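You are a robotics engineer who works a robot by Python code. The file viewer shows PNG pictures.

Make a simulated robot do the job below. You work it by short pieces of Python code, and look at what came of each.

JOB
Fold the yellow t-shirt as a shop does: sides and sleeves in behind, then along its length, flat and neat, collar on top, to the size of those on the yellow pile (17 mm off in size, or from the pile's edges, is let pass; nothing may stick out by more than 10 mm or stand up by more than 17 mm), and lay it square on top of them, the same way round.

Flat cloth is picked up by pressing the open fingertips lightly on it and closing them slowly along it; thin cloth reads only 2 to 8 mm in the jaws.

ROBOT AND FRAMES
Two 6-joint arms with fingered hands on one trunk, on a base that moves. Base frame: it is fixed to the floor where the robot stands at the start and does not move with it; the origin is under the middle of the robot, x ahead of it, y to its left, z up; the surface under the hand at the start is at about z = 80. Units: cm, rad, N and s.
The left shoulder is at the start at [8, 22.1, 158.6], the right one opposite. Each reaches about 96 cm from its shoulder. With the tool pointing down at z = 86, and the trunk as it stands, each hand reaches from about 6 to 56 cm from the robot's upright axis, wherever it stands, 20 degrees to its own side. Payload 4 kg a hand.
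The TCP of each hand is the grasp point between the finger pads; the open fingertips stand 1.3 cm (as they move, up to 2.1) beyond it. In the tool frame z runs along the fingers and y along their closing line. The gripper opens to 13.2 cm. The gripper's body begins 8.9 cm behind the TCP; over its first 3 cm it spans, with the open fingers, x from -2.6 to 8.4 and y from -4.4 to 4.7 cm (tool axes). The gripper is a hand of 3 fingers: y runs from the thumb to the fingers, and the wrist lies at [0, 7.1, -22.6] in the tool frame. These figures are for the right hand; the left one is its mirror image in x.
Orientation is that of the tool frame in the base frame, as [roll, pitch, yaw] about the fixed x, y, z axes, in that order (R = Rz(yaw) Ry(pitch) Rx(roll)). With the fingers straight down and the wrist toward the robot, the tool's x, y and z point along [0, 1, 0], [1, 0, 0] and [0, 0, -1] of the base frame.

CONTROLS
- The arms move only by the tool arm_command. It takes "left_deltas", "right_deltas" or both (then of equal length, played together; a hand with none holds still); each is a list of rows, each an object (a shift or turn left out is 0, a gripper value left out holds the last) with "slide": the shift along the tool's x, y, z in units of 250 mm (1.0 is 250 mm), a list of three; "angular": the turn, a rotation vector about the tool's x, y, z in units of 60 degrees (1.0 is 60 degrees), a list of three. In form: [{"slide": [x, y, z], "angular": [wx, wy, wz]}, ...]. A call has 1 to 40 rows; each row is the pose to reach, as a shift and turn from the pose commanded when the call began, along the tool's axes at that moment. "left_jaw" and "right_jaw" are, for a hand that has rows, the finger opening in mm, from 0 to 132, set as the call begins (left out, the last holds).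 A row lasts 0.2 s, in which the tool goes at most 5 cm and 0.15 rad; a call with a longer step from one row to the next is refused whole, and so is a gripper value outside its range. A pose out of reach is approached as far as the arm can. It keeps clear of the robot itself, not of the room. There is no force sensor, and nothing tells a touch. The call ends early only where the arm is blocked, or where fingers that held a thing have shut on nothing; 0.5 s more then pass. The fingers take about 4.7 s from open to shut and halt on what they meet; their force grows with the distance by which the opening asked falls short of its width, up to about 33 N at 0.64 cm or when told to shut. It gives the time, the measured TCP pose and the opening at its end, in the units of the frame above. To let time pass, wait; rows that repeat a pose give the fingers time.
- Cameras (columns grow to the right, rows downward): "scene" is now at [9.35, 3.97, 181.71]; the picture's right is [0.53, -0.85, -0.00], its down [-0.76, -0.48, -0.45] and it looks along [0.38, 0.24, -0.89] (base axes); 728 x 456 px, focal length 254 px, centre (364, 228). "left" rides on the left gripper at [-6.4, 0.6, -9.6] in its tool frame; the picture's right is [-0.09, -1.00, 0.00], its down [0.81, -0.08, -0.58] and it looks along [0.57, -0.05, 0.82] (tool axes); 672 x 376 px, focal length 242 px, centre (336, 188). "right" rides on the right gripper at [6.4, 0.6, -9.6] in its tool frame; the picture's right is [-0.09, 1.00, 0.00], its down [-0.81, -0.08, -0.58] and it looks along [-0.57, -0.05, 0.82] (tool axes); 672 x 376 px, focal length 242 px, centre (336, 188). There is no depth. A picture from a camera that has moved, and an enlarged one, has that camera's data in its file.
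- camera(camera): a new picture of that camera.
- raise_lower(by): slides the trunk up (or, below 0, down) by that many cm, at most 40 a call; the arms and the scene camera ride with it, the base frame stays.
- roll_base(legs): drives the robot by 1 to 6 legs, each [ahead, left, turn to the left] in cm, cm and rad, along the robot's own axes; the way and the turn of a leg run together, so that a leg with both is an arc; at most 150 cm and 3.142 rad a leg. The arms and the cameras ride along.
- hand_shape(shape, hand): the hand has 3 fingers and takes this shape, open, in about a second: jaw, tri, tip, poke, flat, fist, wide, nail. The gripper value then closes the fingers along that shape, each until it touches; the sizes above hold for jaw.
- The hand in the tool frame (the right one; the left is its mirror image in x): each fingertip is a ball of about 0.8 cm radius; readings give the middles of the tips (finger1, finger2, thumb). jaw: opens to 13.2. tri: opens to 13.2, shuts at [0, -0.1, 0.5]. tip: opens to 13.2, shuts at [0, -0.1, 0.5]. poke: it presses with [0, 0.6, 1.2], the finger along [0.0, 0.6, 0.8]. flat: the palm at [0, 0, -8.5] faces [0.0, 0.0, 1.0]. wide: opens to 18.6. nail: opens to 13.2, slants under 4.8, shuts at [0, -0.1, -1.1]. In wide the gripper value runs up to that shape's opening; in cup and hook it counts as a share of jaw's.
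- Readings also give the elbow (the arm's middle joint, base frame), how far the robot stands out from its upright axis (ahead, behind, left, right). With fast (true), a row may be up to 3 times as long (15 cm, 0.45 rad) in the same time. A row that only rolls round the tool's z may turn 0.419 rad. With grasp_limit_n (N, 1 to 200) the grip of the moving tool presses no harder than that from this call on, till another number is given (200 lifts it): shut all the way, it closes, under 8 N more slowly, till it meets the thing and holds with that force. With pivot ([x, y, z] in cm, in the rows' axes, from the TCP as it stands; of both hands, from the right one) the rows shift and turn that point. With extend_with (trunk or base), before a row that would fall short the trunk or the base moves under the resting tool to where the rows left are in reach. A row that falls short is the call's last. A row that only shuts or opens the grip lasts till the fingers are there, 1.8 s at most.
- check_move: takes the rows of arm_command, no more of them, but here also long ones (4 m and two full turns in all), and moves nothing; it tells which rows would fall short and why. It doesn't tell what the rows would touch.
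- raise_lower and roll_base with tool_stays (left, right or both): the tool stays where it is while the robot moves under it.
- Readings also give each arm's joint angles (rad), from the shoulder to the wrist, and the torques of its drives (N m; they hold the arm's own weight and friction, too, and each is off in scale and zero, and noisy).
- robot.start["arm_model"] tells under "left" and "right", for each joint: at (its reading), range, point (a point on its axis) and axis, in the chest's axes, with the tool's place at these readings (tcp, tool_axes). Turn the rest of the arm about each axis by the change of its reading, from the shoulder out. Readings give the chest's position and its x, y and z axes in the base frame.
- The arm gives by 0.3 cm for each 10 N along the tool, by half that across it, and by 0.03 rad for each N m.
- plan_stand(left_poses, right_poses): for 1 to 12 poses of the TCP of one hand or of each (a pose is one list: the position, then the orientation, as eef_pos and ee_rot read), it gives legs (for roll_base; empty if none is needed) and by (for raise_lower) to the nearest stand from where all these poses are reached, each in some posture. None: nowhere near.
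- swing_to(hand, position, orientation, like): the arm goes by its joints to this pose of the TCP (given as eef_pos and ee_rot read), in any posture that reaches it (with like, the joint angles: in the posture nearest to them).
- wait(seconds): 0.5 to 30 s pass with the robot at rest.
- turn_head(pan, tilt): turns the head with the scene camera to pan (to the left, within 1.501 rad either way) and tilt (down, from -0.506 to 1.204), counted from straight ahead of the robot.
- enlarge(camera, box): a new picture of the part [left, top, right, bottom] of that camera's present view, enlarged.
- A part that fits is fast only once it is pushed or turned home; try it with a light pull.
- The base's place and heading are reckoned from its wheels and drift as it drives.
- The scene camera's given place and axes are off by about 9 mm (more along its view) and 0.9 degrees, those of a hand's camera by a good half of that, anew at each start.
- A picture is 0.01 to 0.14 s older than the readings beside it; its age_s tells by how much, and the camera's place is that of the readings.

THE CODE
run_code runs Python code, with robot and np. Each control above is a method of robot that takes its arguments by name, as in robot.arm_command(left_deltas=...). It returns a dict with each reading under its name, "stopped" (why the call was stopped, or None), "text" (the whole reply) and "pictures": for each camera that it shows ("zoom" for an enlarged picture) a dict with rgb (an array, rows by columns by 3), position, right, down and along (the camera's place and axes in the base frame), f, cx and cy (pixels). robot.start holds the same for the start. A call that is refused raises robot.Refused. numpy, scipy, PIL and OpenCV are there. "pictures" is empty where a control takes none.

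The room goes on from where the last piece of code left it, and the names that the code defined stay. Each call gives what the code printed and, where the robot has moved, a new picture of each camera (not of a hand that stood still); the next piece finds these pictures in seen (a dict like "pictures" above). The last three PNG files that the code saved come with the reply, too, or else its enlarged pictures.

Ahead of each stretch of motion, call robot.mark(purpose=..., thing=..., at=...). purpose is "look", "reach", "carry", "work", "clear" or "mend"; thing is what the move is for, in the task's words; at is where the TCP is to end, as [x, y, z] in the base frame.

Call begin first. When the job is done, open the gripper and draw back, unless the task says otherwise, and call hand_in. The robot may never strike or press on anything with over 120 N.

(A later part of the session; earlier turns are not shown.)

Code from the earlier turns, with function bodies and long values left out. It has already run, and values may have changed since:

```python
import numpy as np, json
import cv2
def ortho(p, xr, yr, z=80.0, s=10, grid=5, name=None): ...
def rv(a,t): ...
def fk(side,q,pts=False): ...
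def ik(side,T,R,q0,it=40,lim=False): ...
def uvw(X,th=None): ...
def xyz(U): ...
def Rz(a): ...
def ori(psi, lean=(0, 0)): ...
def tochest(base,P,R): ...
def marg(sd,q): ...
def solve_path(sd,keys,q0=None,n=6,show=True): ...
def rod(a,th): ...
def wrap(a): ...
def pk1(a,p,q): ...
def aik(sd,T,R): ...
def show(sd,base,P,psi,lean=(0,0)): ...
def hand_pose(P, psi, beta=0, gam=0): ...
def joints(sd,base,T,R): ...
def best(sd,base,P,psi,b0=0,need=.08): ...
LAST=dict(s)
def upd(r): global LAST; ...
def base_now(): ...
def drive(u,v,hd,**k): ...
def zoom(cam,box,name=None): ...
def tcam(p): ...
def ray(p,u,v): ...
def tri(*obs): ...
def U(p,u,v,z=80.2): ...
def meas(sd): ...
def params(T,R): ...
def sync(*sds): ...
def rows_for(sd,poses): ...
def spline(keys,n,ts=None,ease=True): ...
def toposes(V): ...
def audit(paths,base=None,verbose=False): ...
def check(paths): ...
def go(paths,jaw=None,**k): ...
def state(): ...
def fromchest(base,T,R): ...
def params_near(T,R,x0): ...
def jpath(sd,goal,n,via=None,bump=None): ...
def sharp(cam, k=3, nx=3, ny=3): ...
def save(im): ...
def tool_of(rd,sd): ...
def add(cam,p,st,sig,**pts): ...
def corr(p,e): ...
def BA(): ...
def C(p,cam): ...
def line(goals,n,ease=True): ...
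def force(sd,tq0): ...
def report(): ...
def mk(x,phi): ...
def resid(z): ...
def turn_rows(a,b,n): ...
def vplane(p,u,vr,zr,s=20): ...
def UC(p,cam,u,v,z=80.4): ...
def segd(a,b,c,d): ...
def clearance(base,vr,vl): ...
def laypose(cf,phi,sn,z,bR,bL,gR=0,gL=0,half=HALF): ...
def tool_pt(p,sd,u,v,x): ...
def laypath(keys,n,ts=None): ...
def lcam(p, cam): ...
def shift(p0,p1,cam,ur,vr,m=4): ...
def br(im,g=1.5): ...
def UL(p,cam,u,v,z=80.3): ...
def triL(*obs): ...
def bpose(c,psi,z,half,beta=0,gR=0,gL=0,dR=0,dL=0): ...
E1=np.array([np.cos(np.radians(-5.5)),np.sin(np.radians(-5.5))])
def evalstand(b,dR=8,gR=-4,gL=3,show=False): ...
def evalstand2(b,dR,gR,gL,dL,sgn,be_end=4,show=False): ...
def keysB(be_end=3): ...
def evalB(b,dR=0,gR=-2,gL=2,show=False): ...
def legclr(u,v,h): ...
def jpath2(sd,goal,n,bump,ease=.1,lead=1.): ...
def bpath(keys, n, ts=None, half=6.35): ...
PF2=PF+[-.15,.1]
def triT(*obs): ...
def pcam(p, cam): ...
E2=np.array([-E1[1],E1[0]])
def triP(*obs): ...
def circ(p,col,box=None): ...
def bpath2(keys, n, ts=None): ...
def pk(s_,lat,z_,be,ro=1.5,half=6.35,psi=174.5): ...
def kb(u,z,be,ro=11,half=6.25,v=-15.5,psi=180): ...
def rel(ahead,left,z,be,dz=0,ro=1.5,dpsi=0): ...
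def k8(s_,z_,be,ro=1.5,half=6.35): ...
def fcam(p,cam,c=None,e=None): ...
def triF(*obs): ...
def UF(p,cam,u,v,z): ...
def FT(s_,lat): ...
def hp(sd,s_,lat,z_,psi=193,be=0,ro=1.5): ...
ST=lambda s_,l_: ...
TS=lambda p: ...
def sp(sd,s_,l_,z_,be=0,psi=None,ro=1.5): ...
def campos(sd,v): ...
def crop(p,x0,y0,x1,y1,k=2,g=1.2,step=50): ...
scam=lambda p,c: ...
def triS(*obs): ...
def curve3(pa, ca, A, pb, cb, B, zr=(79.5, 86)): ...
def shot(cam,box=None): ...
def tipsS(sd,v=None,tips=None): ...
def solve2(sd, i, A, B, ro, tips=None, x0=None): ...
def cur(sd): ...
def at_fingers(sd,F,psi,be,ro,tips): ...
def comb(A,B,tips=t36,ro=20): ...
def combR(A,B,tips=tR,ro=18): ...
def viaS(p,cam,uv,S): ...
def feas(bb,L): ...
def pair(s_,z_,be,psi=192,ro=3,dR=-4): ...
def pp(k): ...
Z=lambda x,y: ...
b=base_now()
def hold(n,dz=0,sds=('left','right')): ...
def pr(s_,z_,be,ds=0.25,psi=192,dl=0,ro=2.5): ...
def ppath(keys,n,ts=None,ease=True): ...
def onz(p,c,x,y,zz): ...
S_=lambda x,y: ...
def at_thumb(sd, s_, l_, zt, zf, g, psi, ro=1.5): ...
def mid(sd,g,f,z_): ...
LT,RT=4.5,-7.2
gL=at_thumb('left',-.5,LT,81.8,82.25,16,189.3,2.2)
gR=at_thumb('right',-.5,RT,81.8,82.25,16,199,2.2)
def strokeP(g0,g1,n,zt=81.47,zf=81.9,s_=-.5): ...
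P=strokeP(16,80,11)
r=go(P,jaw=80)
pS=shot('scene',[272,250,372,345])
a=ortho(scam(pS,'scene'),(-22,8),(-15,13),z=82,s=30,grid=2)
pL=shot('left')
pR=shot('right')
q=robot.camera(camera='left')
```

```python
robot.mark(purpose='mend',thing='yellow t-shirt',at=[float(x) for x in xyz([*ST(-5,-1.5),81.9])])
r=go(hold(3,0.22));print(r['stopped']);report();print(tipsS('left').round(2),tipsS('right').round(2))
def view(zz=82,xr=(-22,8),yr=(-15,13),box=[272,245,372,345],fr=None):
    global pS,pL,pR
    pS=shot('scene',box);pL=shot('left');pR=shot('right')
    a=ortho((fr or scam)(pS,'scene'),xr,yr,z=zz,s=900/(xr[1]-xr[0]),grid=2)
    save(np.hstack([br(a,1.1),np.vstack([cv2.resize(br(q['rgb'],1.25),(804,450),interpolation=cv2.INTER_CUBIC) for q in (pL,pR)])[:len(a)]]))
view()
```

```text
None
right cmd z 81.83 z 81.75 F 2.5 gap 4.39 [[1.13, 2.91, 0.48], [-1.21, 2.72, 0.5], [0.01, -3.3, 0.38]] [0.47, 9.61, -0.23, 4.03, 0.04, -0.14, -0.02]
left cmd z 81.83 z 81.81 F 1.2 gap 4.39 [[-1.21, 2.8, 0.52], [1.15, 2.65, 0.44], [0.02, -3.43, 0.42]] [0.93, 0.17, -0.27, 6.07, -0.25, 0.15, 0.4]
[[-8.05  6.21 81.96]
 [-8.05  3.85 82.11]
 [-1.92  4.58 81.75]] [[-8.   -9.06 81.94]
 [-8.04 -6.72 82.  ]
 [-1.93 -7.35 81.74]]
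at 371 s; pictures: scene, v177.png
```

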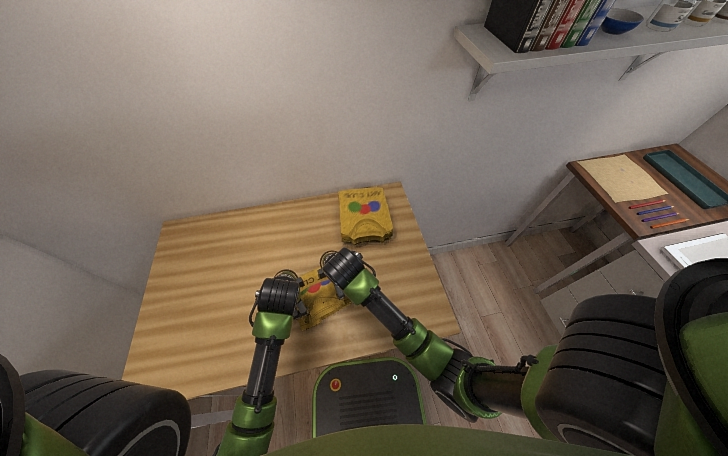

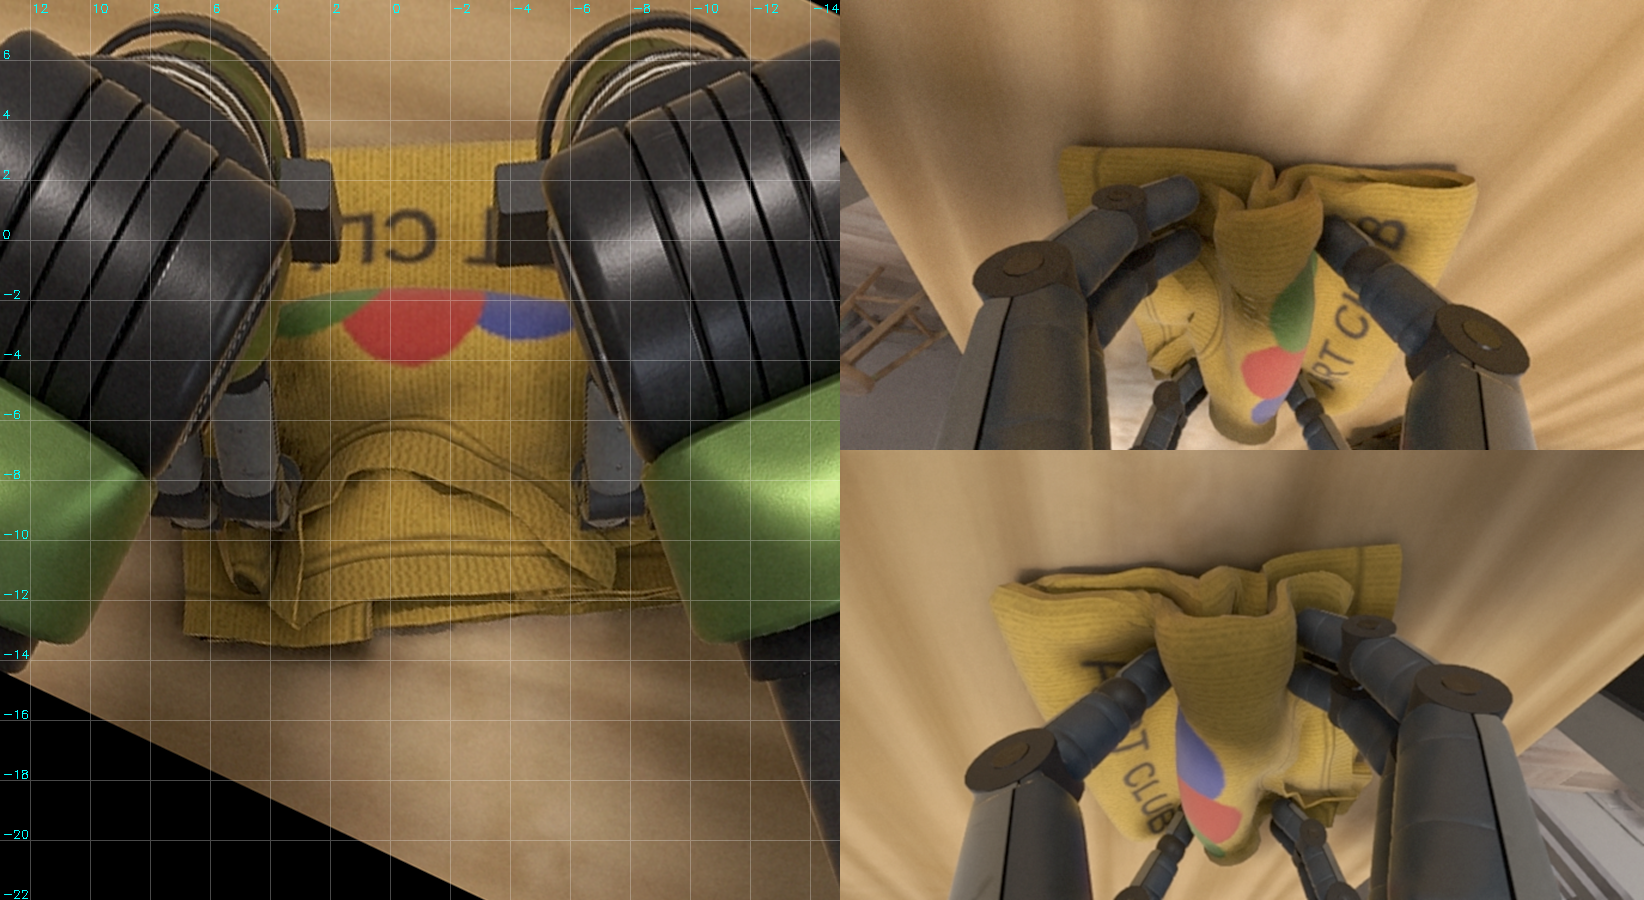

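```python
t0=LAST['time_s'];r=go(hold(1,0),jaw=56);print(r['stopped'],LAST['time_s']-t0);report();print(tipsS('left').round(2),tipsS('right').round(2));print(r['text'][:200])
view()
```

```text
None 1.2000000000000455
right cmd z 81.83 z 81.79 F 1.9 gap 5.59 [[1.2, 3.57, 0.55], [-1.2, 3.47, 0.46], [0.03, -3.7, 0.37]] [0.04, 9.47, -0.23, 4.05, -0.14, 0.2, 0.04]
left cmd z 81.83 z 81.81 F 0.0 gap 5.64 [[-1.21, 3.56, 0.48], [1.15, 3.57, 0.48], [-0.09, -3.77, 0.39]] [0.56, 0.2, -0.22, 6.14, -0.4, 0.6, 0.44]
[[-8.85  6.28 82.05]
 [-9.02  3.93 82.12]
 [-1.62  4.68 81.75]] [[-8.72 -9.22 81.94]
 [-8.85 -6.82 82.12]
 [-1.6  -7.35 81.76]]
time_s: 372.1
left_eef_pos: [52.86, 21.28, 82.36]
left_ee_rot: [3.084, -0.031, -1.157]
left_finger_gap: 5.64
left_shape: jaw
left_fingertips: [[-1.21, 3.56, 0.48], [1.15, 3.57, 0.48], [-0.09, -3.77, 0
at 372 s; pictures: scene, right, left, v178.png
```

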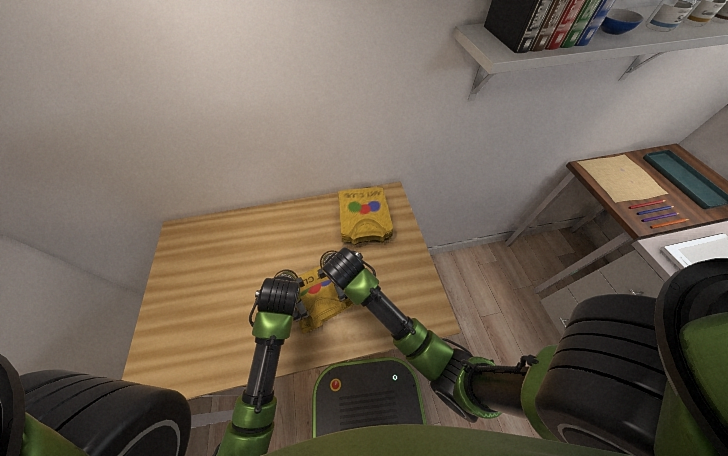

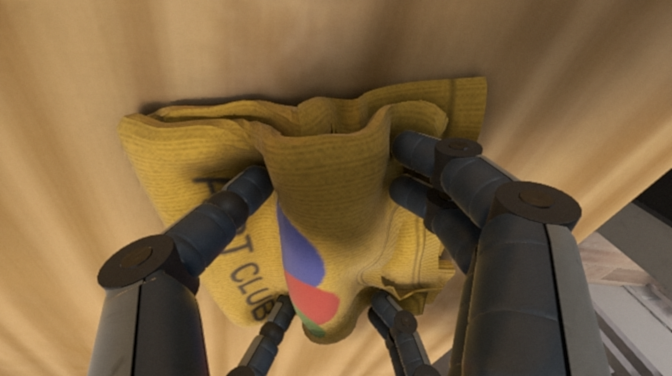

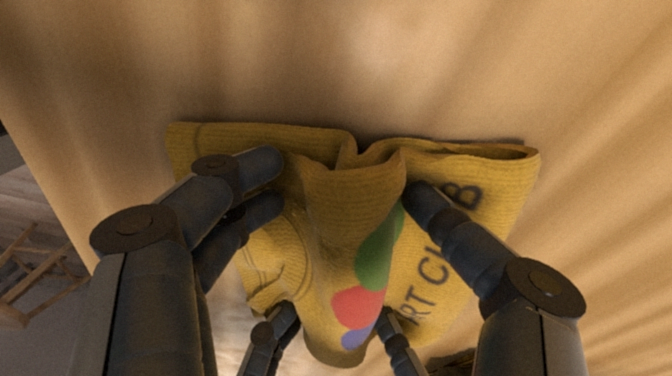

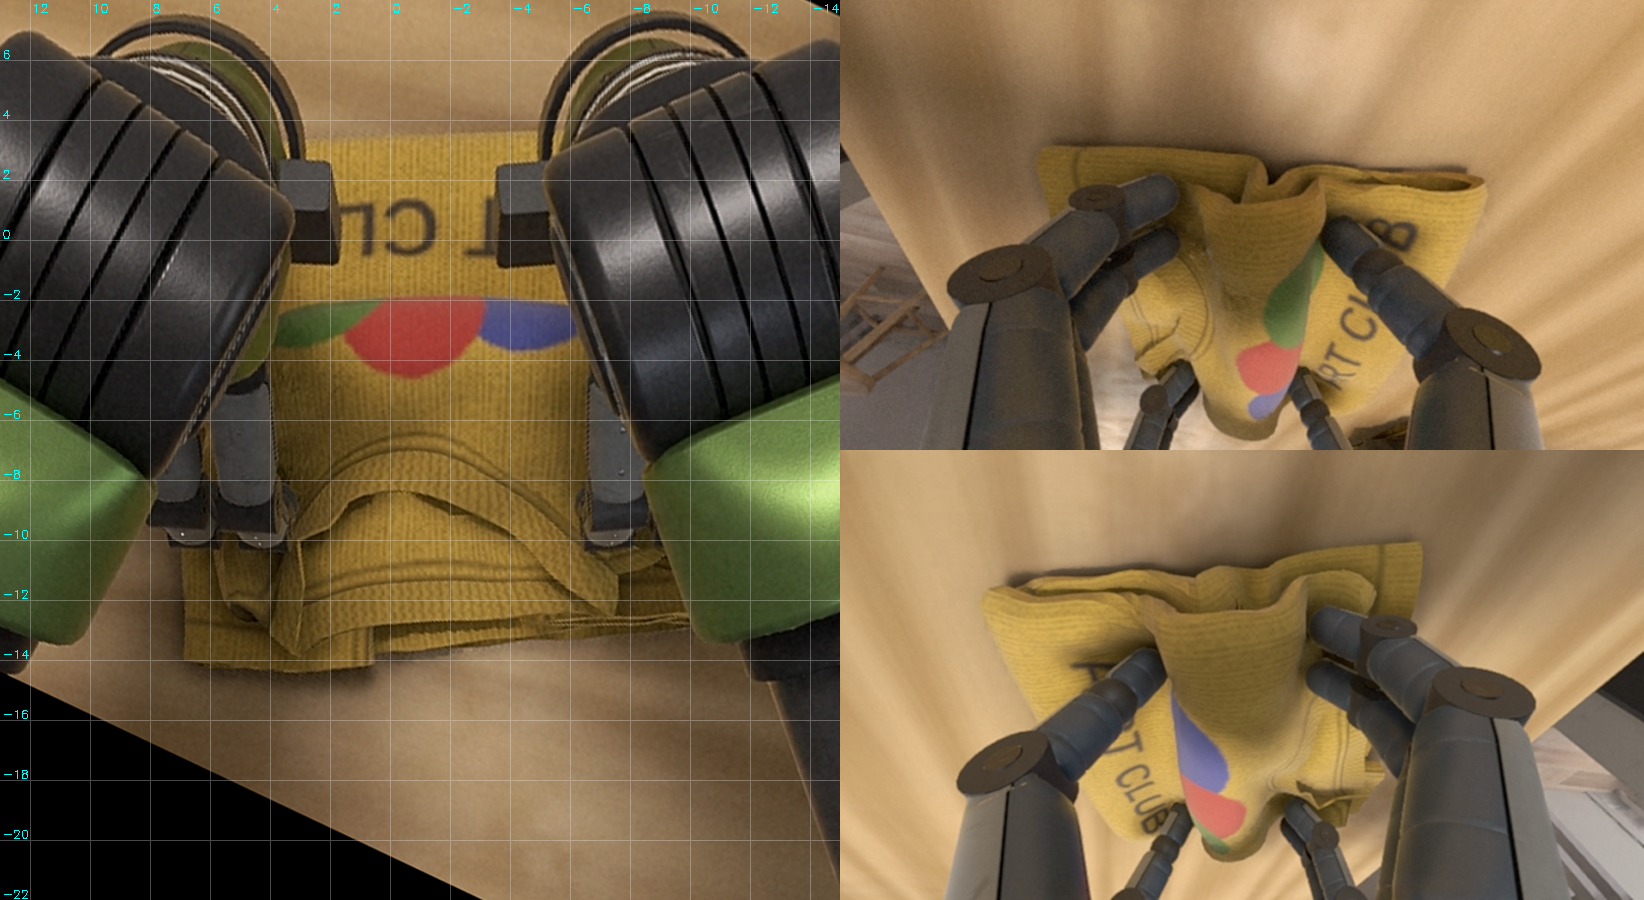

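```python
for g in (74,92):
    t0=LAST['time_s'];r=go(hold(1,0),jaw=g);print(g,r['stopped'],round(LAST['time_s']-t0,1));report()
    if min(LAST['left_finger_gap'],LAST['right_finger_gap'])<g/10-.4: break
print(tipsS('left').round(2),tipsS('right').round(2))
view()
```

```text
74 None 1.2
right cmd z 81.83 z 81.74 F 1.9 gap 5.38 [[1.19, 3.4, 0.4], [-1.17, 3.43, 0.4], [0.03, -3.51, 0.33]] [-0.35, 10.58, -0.11, 3.97, 0.02, 0.02, 0.0]
left cmd z 81.83 z 81.79 F 0.9 gap 5.23 [[-1.24, 3.19, 0.52], [1.25, 3.26, 0.32], [0.06, -3.44, 0.28]] [0.75, 0.55, -0.35, 6.02, -0.19, 0.35, 0.4]
[[-8.43  6.29 81.96]
 [-8.65  3.81 82.24]
 [-1.89  4.56 81.87]] [[-8.49 -9.2  82.04]
 [-8.75 -6.85 82.12]
 [-1.73 -7.37 81.76]]
at 374 s; pictures: scene, right, left, v179.png
```

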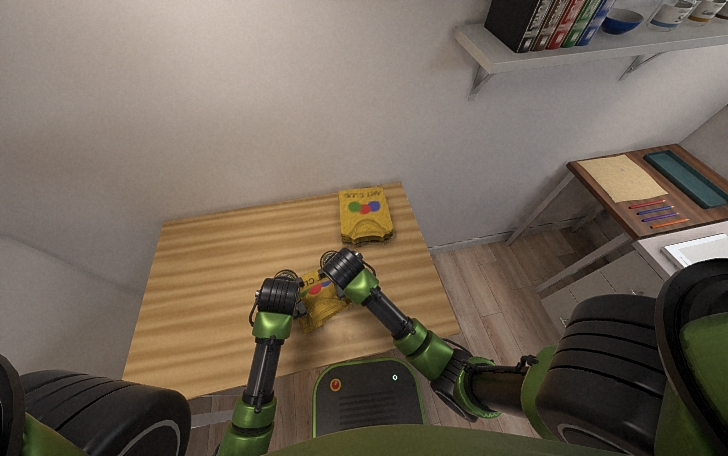

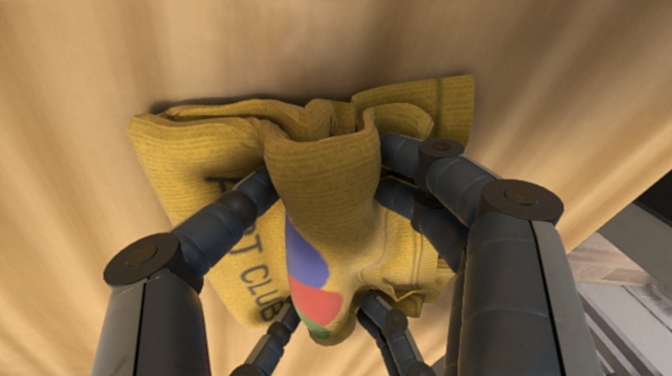

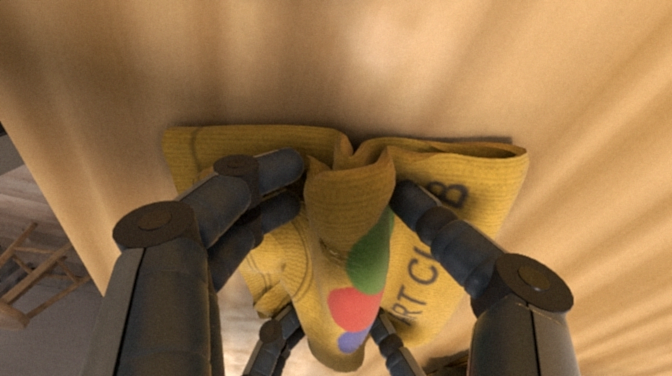

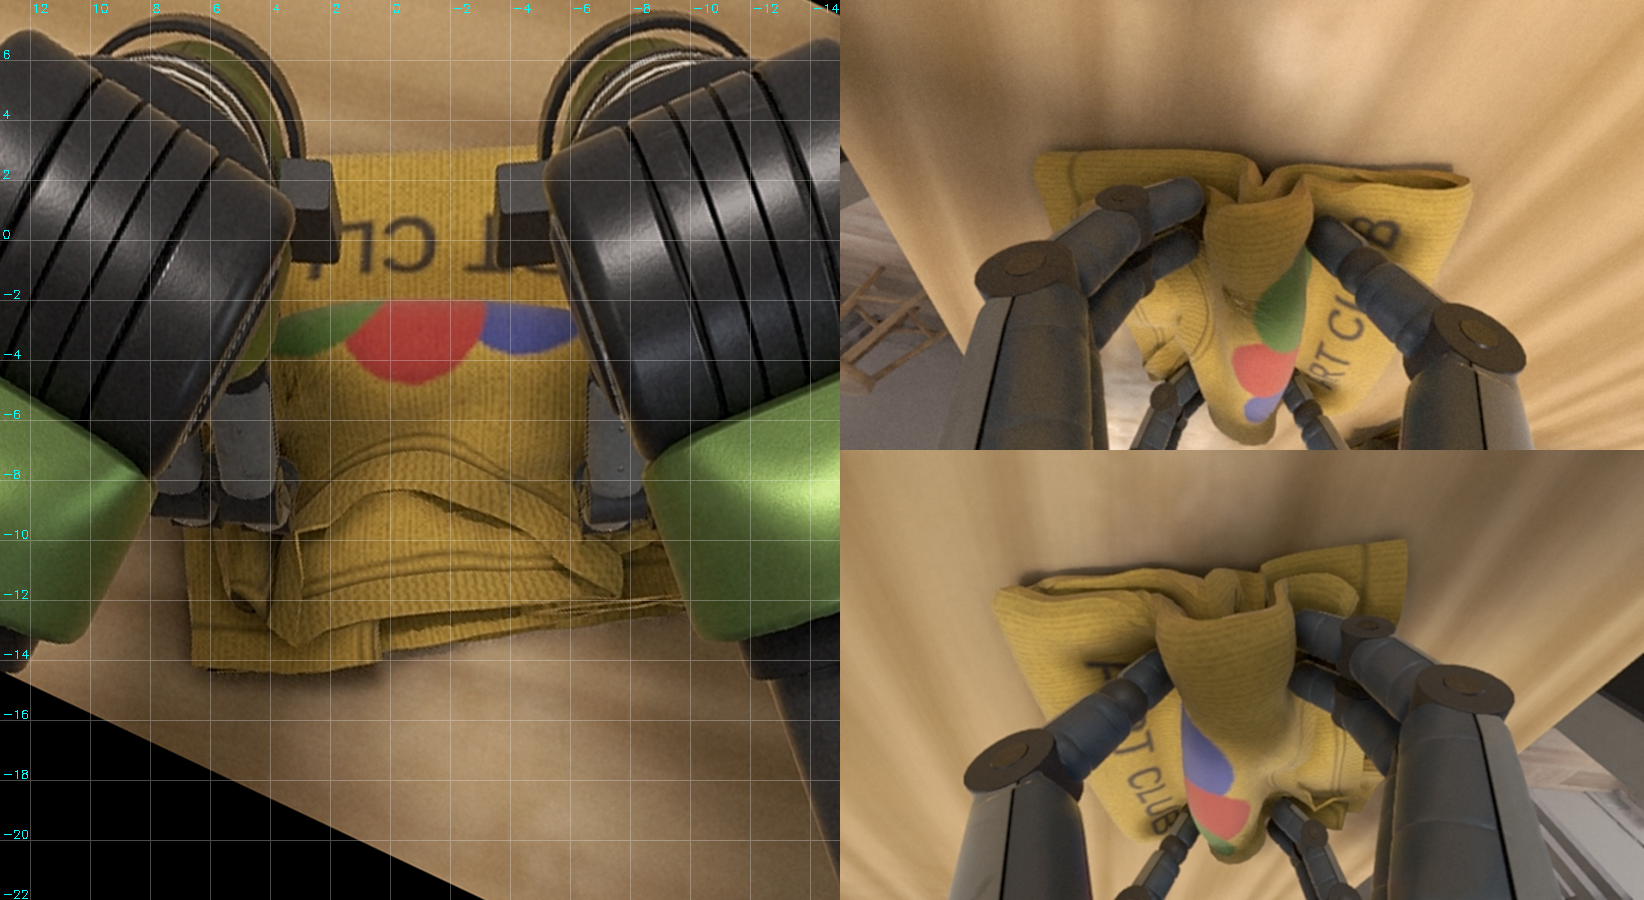

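```python
r=go(hold(1,0),jaw=58);report();TL,TR=tipsS('left'),tipsS('right');print(TL.round(2),TR.round(2))
assert min(LAST['left_finger_gap'],LAST['right_finger_gap'])>5.4
def tk(ds,zf,zt=81.5,dl=0,psR=197):
    return (at_thumb('left',TL[2,0]+ds,TL[2,1]+dl,zt,zf,58,190.5,2.2),at_thumb('right',TR[2,0]+ds,TR[2,1]+dl,zt,zf,58,psR,2.2))
K=[tk(0.1,83.3),tk(2,83.6),tk(4.2,83.6)]
P=ppath(K,9,[0,.35,.65,1])
audit(P);print(feas(b,list(zip(P['left'],P['right']))[::2]));r=check(P);assert 'every row' in r['text']
r=go(P);print(r['stopped']);report();print(tipsS('left').round(2),tipsS('right').round(2))
view(xr=(-20,10))
```

```text
right cmd z 81.83 z 81.79 F 1.6 gap 5.88 [[1.16, 3.78, 0.52], [-1.23, 3.57, 0.53], [-0.01, -3.95, 0.4]] [-0.09, 9.85, -0.07, 4.06, -0.09, 0.27, 0.03]
left cmd z 81.83 z 81.81 F -0.4 gap 5.93 [[-1.19, 3.56, 0.51], [1.18, 3.78, 0.47], [-0.04, -4.05, 0.39]] [0.47, 0.25, -0.3, 6.31, -0.35, 0.66, 0.44]
[[-8.87  6.26 82.02]
 [-9.24  3.91 82.15]
 [-1.35  4.62 81.74]] [[-8.94 -9.21 81.99]
 [-8.96 -6.81 82.06]
 [-1.36 -7.29 81.72]]
left n 9 step 1.29 cm 0.072 rad min marg 0.23 at 8 over 0.0 dq 0.08 end [-0.08 -0.14  2.11 -0.11 -1.59 -2.78]
right n 9 step 1.29 cm 0.072 rad min marg 0.13 at 8 over 0.0 dq 0.07 end [-0.67  0.24  1.66 -0.07 -1.51 -2.87]
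['13|R0.16,0.0|L0.29,0.0', '13|R0.16,0.0|L0.31,0.0', '13|R0.15,0.0|L0.26,0.0', '13|R0.13,0.0|L0.24,0.0', '13|R0.13,0.0|L0.23,0.0']
every row is in reach
left fingertips at the last pose, as now bent (base frame): [[53.3, 23.0, 83.5], [54.3, 20.8, 83.6], [60.4, 24.9, 81.4]]
right fingertips at the last pose, as now bent (base frame): [[60.1, 9.5, 83.5], [59.1, 11.7, 83.5], [65.9, 14.4, 81.4]]
None
right cmd z 82.47 z 82.56 F 2.1 gap 5.75 [[1.26, 3.7, 0.55], [-1.23, 3.57, 0.53], [-0.01, -3.8, 0.43]] [-0.12, 15.19, -0.28, 2.48, -0.27, 0.38, 0.08]
left cmd z 82.47 z 82.58 F 1.5 gap 5.77 [[-1.19, 3.56, 0.51], [1.18, 3.78, 0.47], [-0.03, -3.81, 0.42]] [1.32, 4.65, -0.24, 4.97, -0.38, 0.81, 0.41]
[[-4.14  6.13 83.65]
 [-4.43  3.77 83.83]
 [ 2.88  4.64 81.59]] [[-4.28 -9.01 83.6 ]
 [-4.29 -6.52 83.68]
 [ 2.84 -7.24 81.58]]
at 378 s; pictures: scene, right, left, v180.png
```

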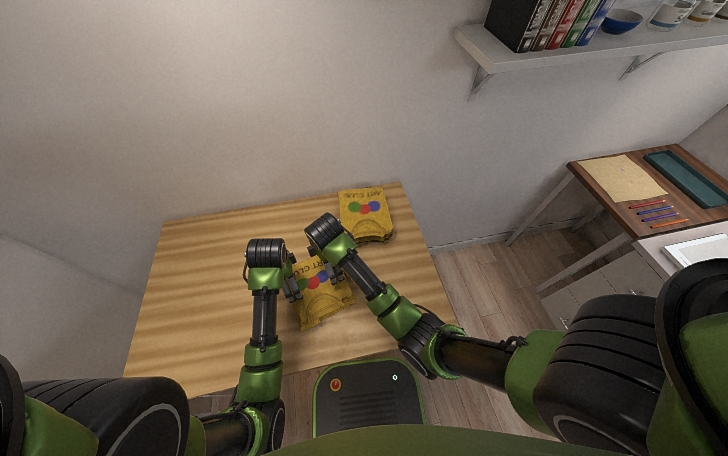

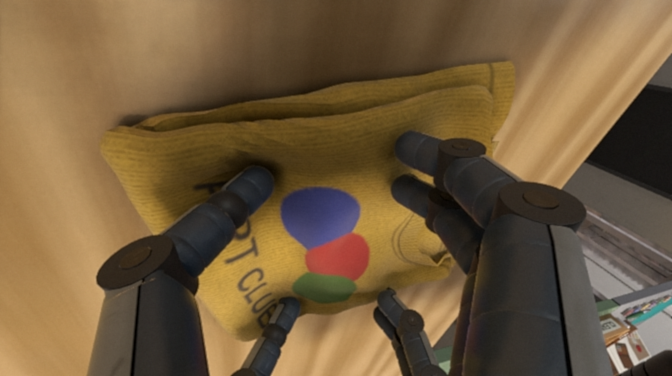

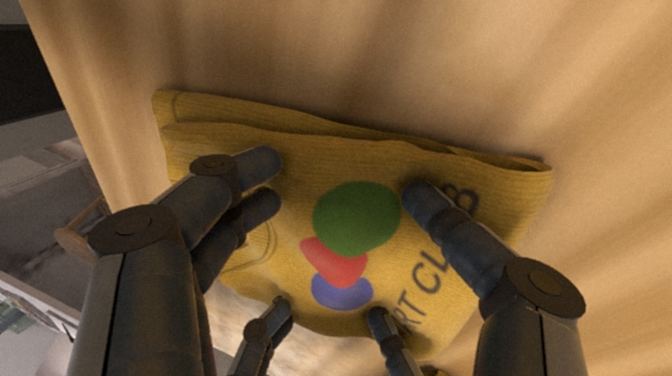

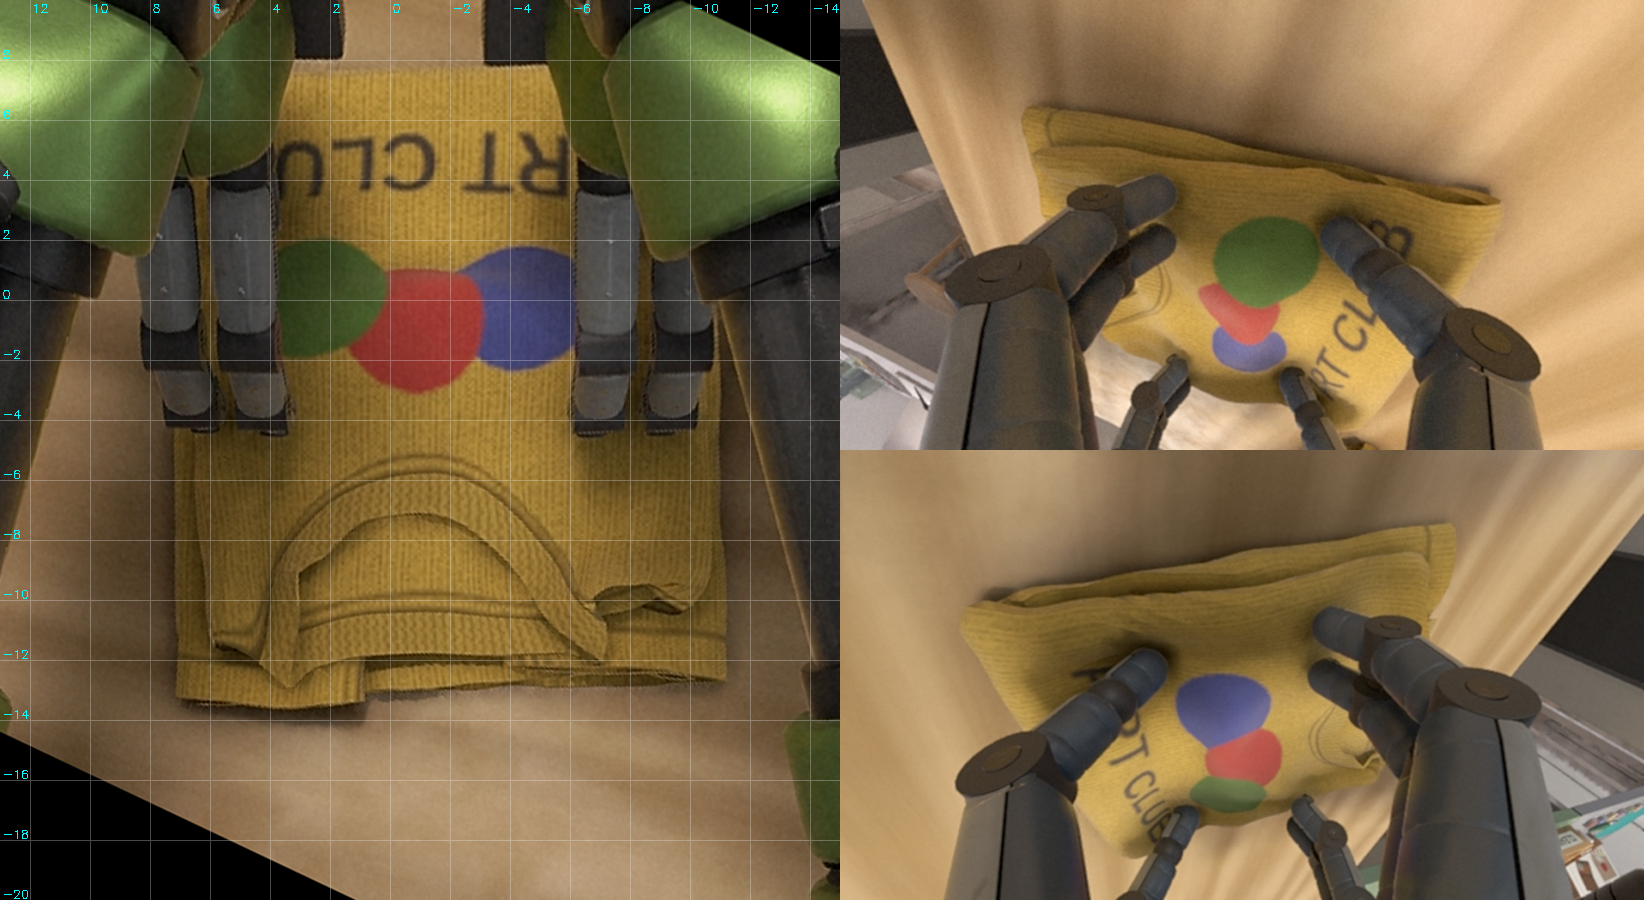

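```python
TL,TR=tipsS('left'),tipsS('right')
G0={'left':at_thumb('left',TL[2,0],TL[2,1],81.5,81.8,58,190.5,2.0),'right':at_thumb('right',TR[2,0],TR[2,1],81.5,81.8,58,197,2.0)}
c0=ST(7.7,-1.75);h0=14.6
def moved(c,h):
    a=np.radians(h-h0);M=np.array([[np.cos(a),-np.sin(a)],[np.sin(a),np.cos(a)]])
    return tuple(np.r_[np.array(c)+M@(G0[sd][:2]-c0),G0[sd][2],G0[sd][3]+h-h0,G0[sd][4:]] for sd in ('left','right'))
c1=PF2-29*E1+0*E2
KK=spline([[*c0,h0],[68.3,-.8,9.8],[66.2,-8.5,2],[*c1,-5.5]],16,[0,.27,.63,1],ease=False)
print(feas(b,[moved(k[:2],k[2]) for k in KK[::3]]))
robot.mark(purpose='carry',thing='yellow t-shirt',at=[float(x) for x in xyz([*(c1-8*E1),81.7])])
P=ppath([(G0['left'],G0['right'])],4);audit(P);r=check(P);assert 'every row' in r['text']
r=go(P);report();print(tipsS('left').round(2),tipsS('right').round(2))
P=ppath([moved(k[:2],k[2]) for k in KK[:5]],6);audit(P);r=check(P);assert 'every row' in r['text']
r=go(P);print(r['stopped']);report()
view(xr=(-22,8),yr=(-19,9),box=[280,245,390,350])
```

```text
['13|R0.18,0.0|L0.34,0.0', '13|R0.20,0.0|L0.35,0.0', '13|R0.22,0.0|L0.37,0.0', '13|R0.23,0.0|L0.40,0.0', '13|R0.22,0.0|L0.44,0.0', '13|R0.18,0.0|L0.47,0.0']
left n 4 step 0.32 cm 0.085 rad min marg 0.24 at 0 over 0.0 dq 0.10 end [-0.16 -0.3   2.2  -0.25 -1.3  -2.68]
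right n 4 step 0.32 cm 0.085 rad min marg 0.13 at 0 over 0.0 dq 0.08 end [-0.71  0.08  1.82 -0.16 -1.28 -2.83]
every row is in reach
left fingertips at the last pose, as now bent (base frame): [[53.1, 22.9, 81.7], [54.0, 20.7, 81.8], [60.3, 24.9, 81.5]]
right fingertips at the last pose, as now bent (base frame): [[60.0, 9.4, 81.6], [58.8, 11.5, 81.7], [65.8, 14.3, 81.4]]
right cmd z 81.57 z 81.64 F 3.1 gap 5.3 [[1.19, 3.3, 0.51], [-1.25, 3.29, 0.49], [0.01, -3.61, 0.3]] [-0.91, 10.56, -0.32, 3.22, -0.05, 0.03, 0.09]
left cmd z 81.57 z 81.70 F 1.7 gap 5.93 [[-1.19, 3.56, 0.51], [1.18, 3.78, 0.47], [0.0, -3.94, 0.52]] [0.45, 1.03, -0.26, 5.26, -0.36, 0.58, 0.45]
[[-4.42  6.15 81.91]
 [-4.74  3.79 82.05]
 [ 3.    4.62 81.5 ]] [[-4.05 -8.88 81.81]
 [-4.2  -6.45 81.92]
 [ 2.77 -7.23 81.7 ]]
left n 6 step 1.38 cm 0.025 rad min marg 0.33 at 0 over 0.0 dq 0.05 end [-0.35 -0.31  2.21 -0.3  -1.33 -2.59]
right n 6 step 1.57 cm 0.025 rad min marg 0.18 at 0 over 0.0 dq 0.04 end [-0.65 -0.07  1.99 -0.19 -1.31 -2.79]
every row is in reach
left fingertips at the last pose, as now bent (base frame): [[52.1, 17.8, 81.7], [52.8, 15.5, 81.8], [59.6, 19.1, 81.4]]
right fingertips at the last pose, as now bent (base frame): [[58.7, 4.2, 81.7], [57.6, 6.4, 81.7], [63.0, 7.6, 81.5]]
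None
right cmd z 81.57 z 81.60 F 5.3 gap 3.95 [[1.1, 2.61, 0.49], [-1.17, 2.44, 0.52], [-0.01, -2.87, 0.39]] [0.5, 6.14, -0.47, 3.36, -0.37, -0.29, -0.13]
left cmd z 81.57 z 81.65 F 2.4 gap 5.77 [[-1.21, 3.72, 0.52], [1.18, 3.78, 0.47], [0.05, -3.83, 0.39]] [-0.46, 0.88, -0.29, 5.47, 0.24, 0.49, 0.57]
at 381 s; pictures: scene, right, left, v181.png
```

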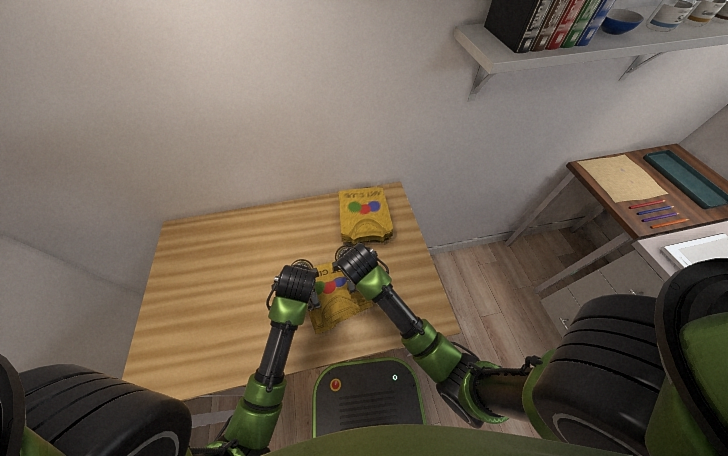

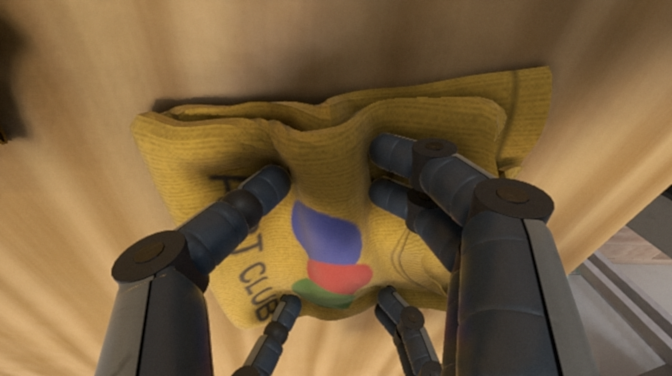

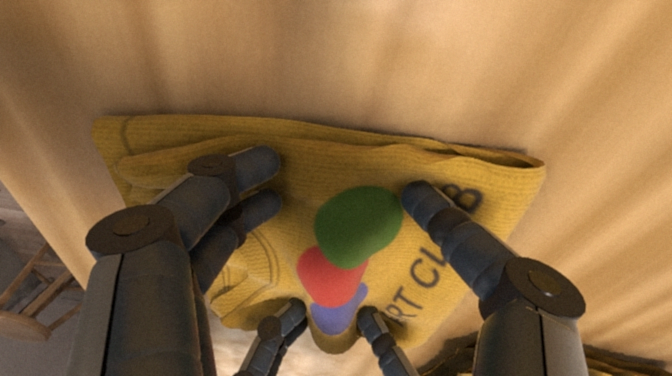

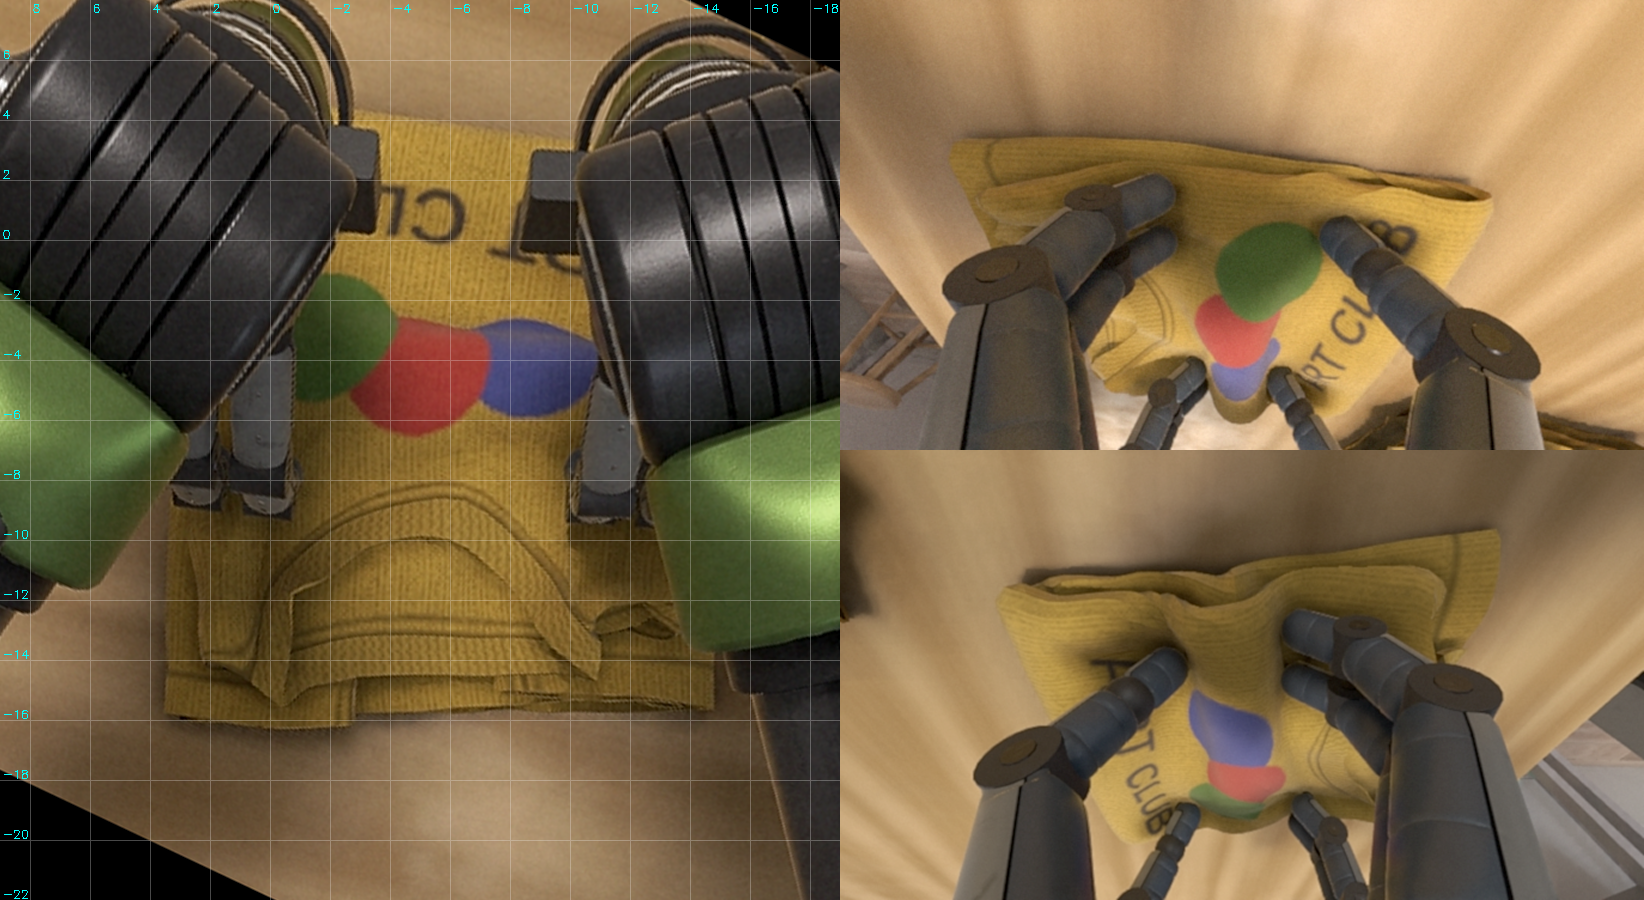

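```python
G0['right']=at_thumb('right',TR[2,0],TR[2,1],81.52,82.15,58,197,2.0)
G0['left']=at_thumb('left',TL[2,0],TL[2,1],81.5,81.9,58,190.5,2.0)
k=KK[4];P=ppath([moved(k[:2],k[2])],2)
r=go(P,jaw=58);report()
assert min(LAST['left_finger_gap'],LAST['right_finger_gap'])>5.4
P=ppath([moved(k[:2],k[2]) for k in KK[5:]],12);audit(P);r=check(P);assert 'every row' in r['text']
r=go(P);print(r['stopped']);report()
view(xr=(-52,2),yr=(-16,16),box=[300,185,420,360],fr=pcam)
```

```text
right cmd z 81.76 z 81.75 F 4.2 gap 3.93 [[1.1, 2.61, 0.49], [-1.17, 2.44, 0.52], [-0.01, -2.87, 0.39]] [0.76, 8.89, -0.4, 3.33, -0.18, -0.17, -0.14]
left cmd z 81.62 z 81.68 F 3.8 gap 5.75 [[-1.21, 3.72, 0.52], [1.23, 3.69, 0.64], [0.05, -3.83, 0.39]] [-0.44, 1.36, -0.21, 4.88, 0.06, 0.02, 0.52]
Traceback (most recent call last):
  File "code181", line 5, in <module>
    assert min(LAST['left_finger_gap'],LAST['right_finger_gap'])>5.4
           ^^^^^^^^^^^^^^^^^^^^^^^^^^^^^^^^^^^^^^^^^^^^^^^^^^^^^^^^^
AssertionError
at 382 s; pictures: scene
```

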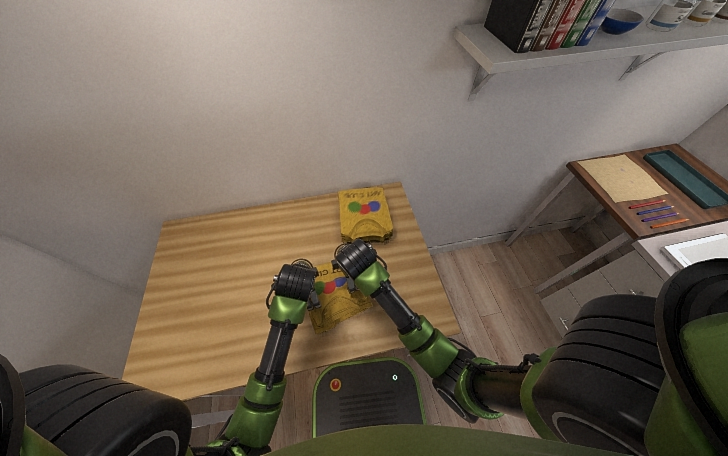

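```python
G0['right']=at_thumb('right',TR[2,0],TR[2,1],81.6,82.4,55,197,2.0)
k=KK[4];P=ppath([moved(k[:2],k[2])],2);P={'right':P['right']}
r=go(P,jaw=54);report();print(tipsS('right').round(2))
assert min(LAST['left_finger_gap'],LAST['right_finger_gap'])>5.1
P=ppath([moved(k[:2],k[2]) for k in KK[5:]],12);audit(P);r=check(P);assert 'every row' in r['text']
r=go(P);print(r['stopped']);report()
view(xr=(-52,2),yr=(-16,16),box=[300,185,420,360],fr=pcam)
```

```text
right cmd z 81.92 z 81.91 F 1.8 gap 5.38 [[1.2, 3.53, 0.49], [-1.21, 3.56, 0.63], [-0.03, -3.6, 0.43]] [0.18, 10.64, -0.44, 3.9, -0.12, 0.17, 0.01]
left cmd z 81.62 z 81.71 F 3.6 gap 5.75 [[-1.21, 3.72, 0.52], [1.14, 3.67, 0.48], [0.01, -3.8, 0.49]] [-0.25, 0.51, -0.29, 5.13, 0.13, 0.15, 0.55]
[[ -8.75 -12.93  82.37]
 [ -8.71 -10.52  82.32]
 [ -1.63 -11.94  81.59]]
left n 12 step 1.67 cm 0.034 rad min marg 0.36 at 0 over 0.0 dq 0.04 end [-0.68 -0.14  2.06 -0.33 -1.39 -2.54]
right n 12 step 1.75 cm 0.034 rad min marg 0.15 at 11 over 0.0 dq 0.04 end [-0.35 -0.24  2.17 -0.13 -1.38 -2.85]
every row is in reach
left fingertips at the last pose, as now bent (base frame): [[54.4, 6.2, 81.8], [54.6, 3.9, 81.7], [62.0, 5.6, 81.3]]
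right fingertips at the last pose, as now bent (base frame): [[56.7, -8.7, 82.2], [56.3, -6.3, 82.2], [63.4, -6.1, 81.4]]
None
right cmd z 81.92 z 81.85 F 4.8 gap 3.69 [[1.18, 2.53, 0.55], [-1.21, 2.43, 0.44], [0.0, -2.71, 0.4]] [0.02, 3.65, -0.39, 3.97, -0.4, 0.05, -0.09]
left cmd z 81.62 z 81.66 F 1.5 gap 5.77 [[-1.21, 3.72, 0.52], [1.2, 3.74, 0.66], [-0.03, -3.82, 0.36]] [-0.24, 4.12, -0.32, 4.99, 0.12, 0.67, 0.58]
at 387 s; pictures: scene, right, left, v182.png
```

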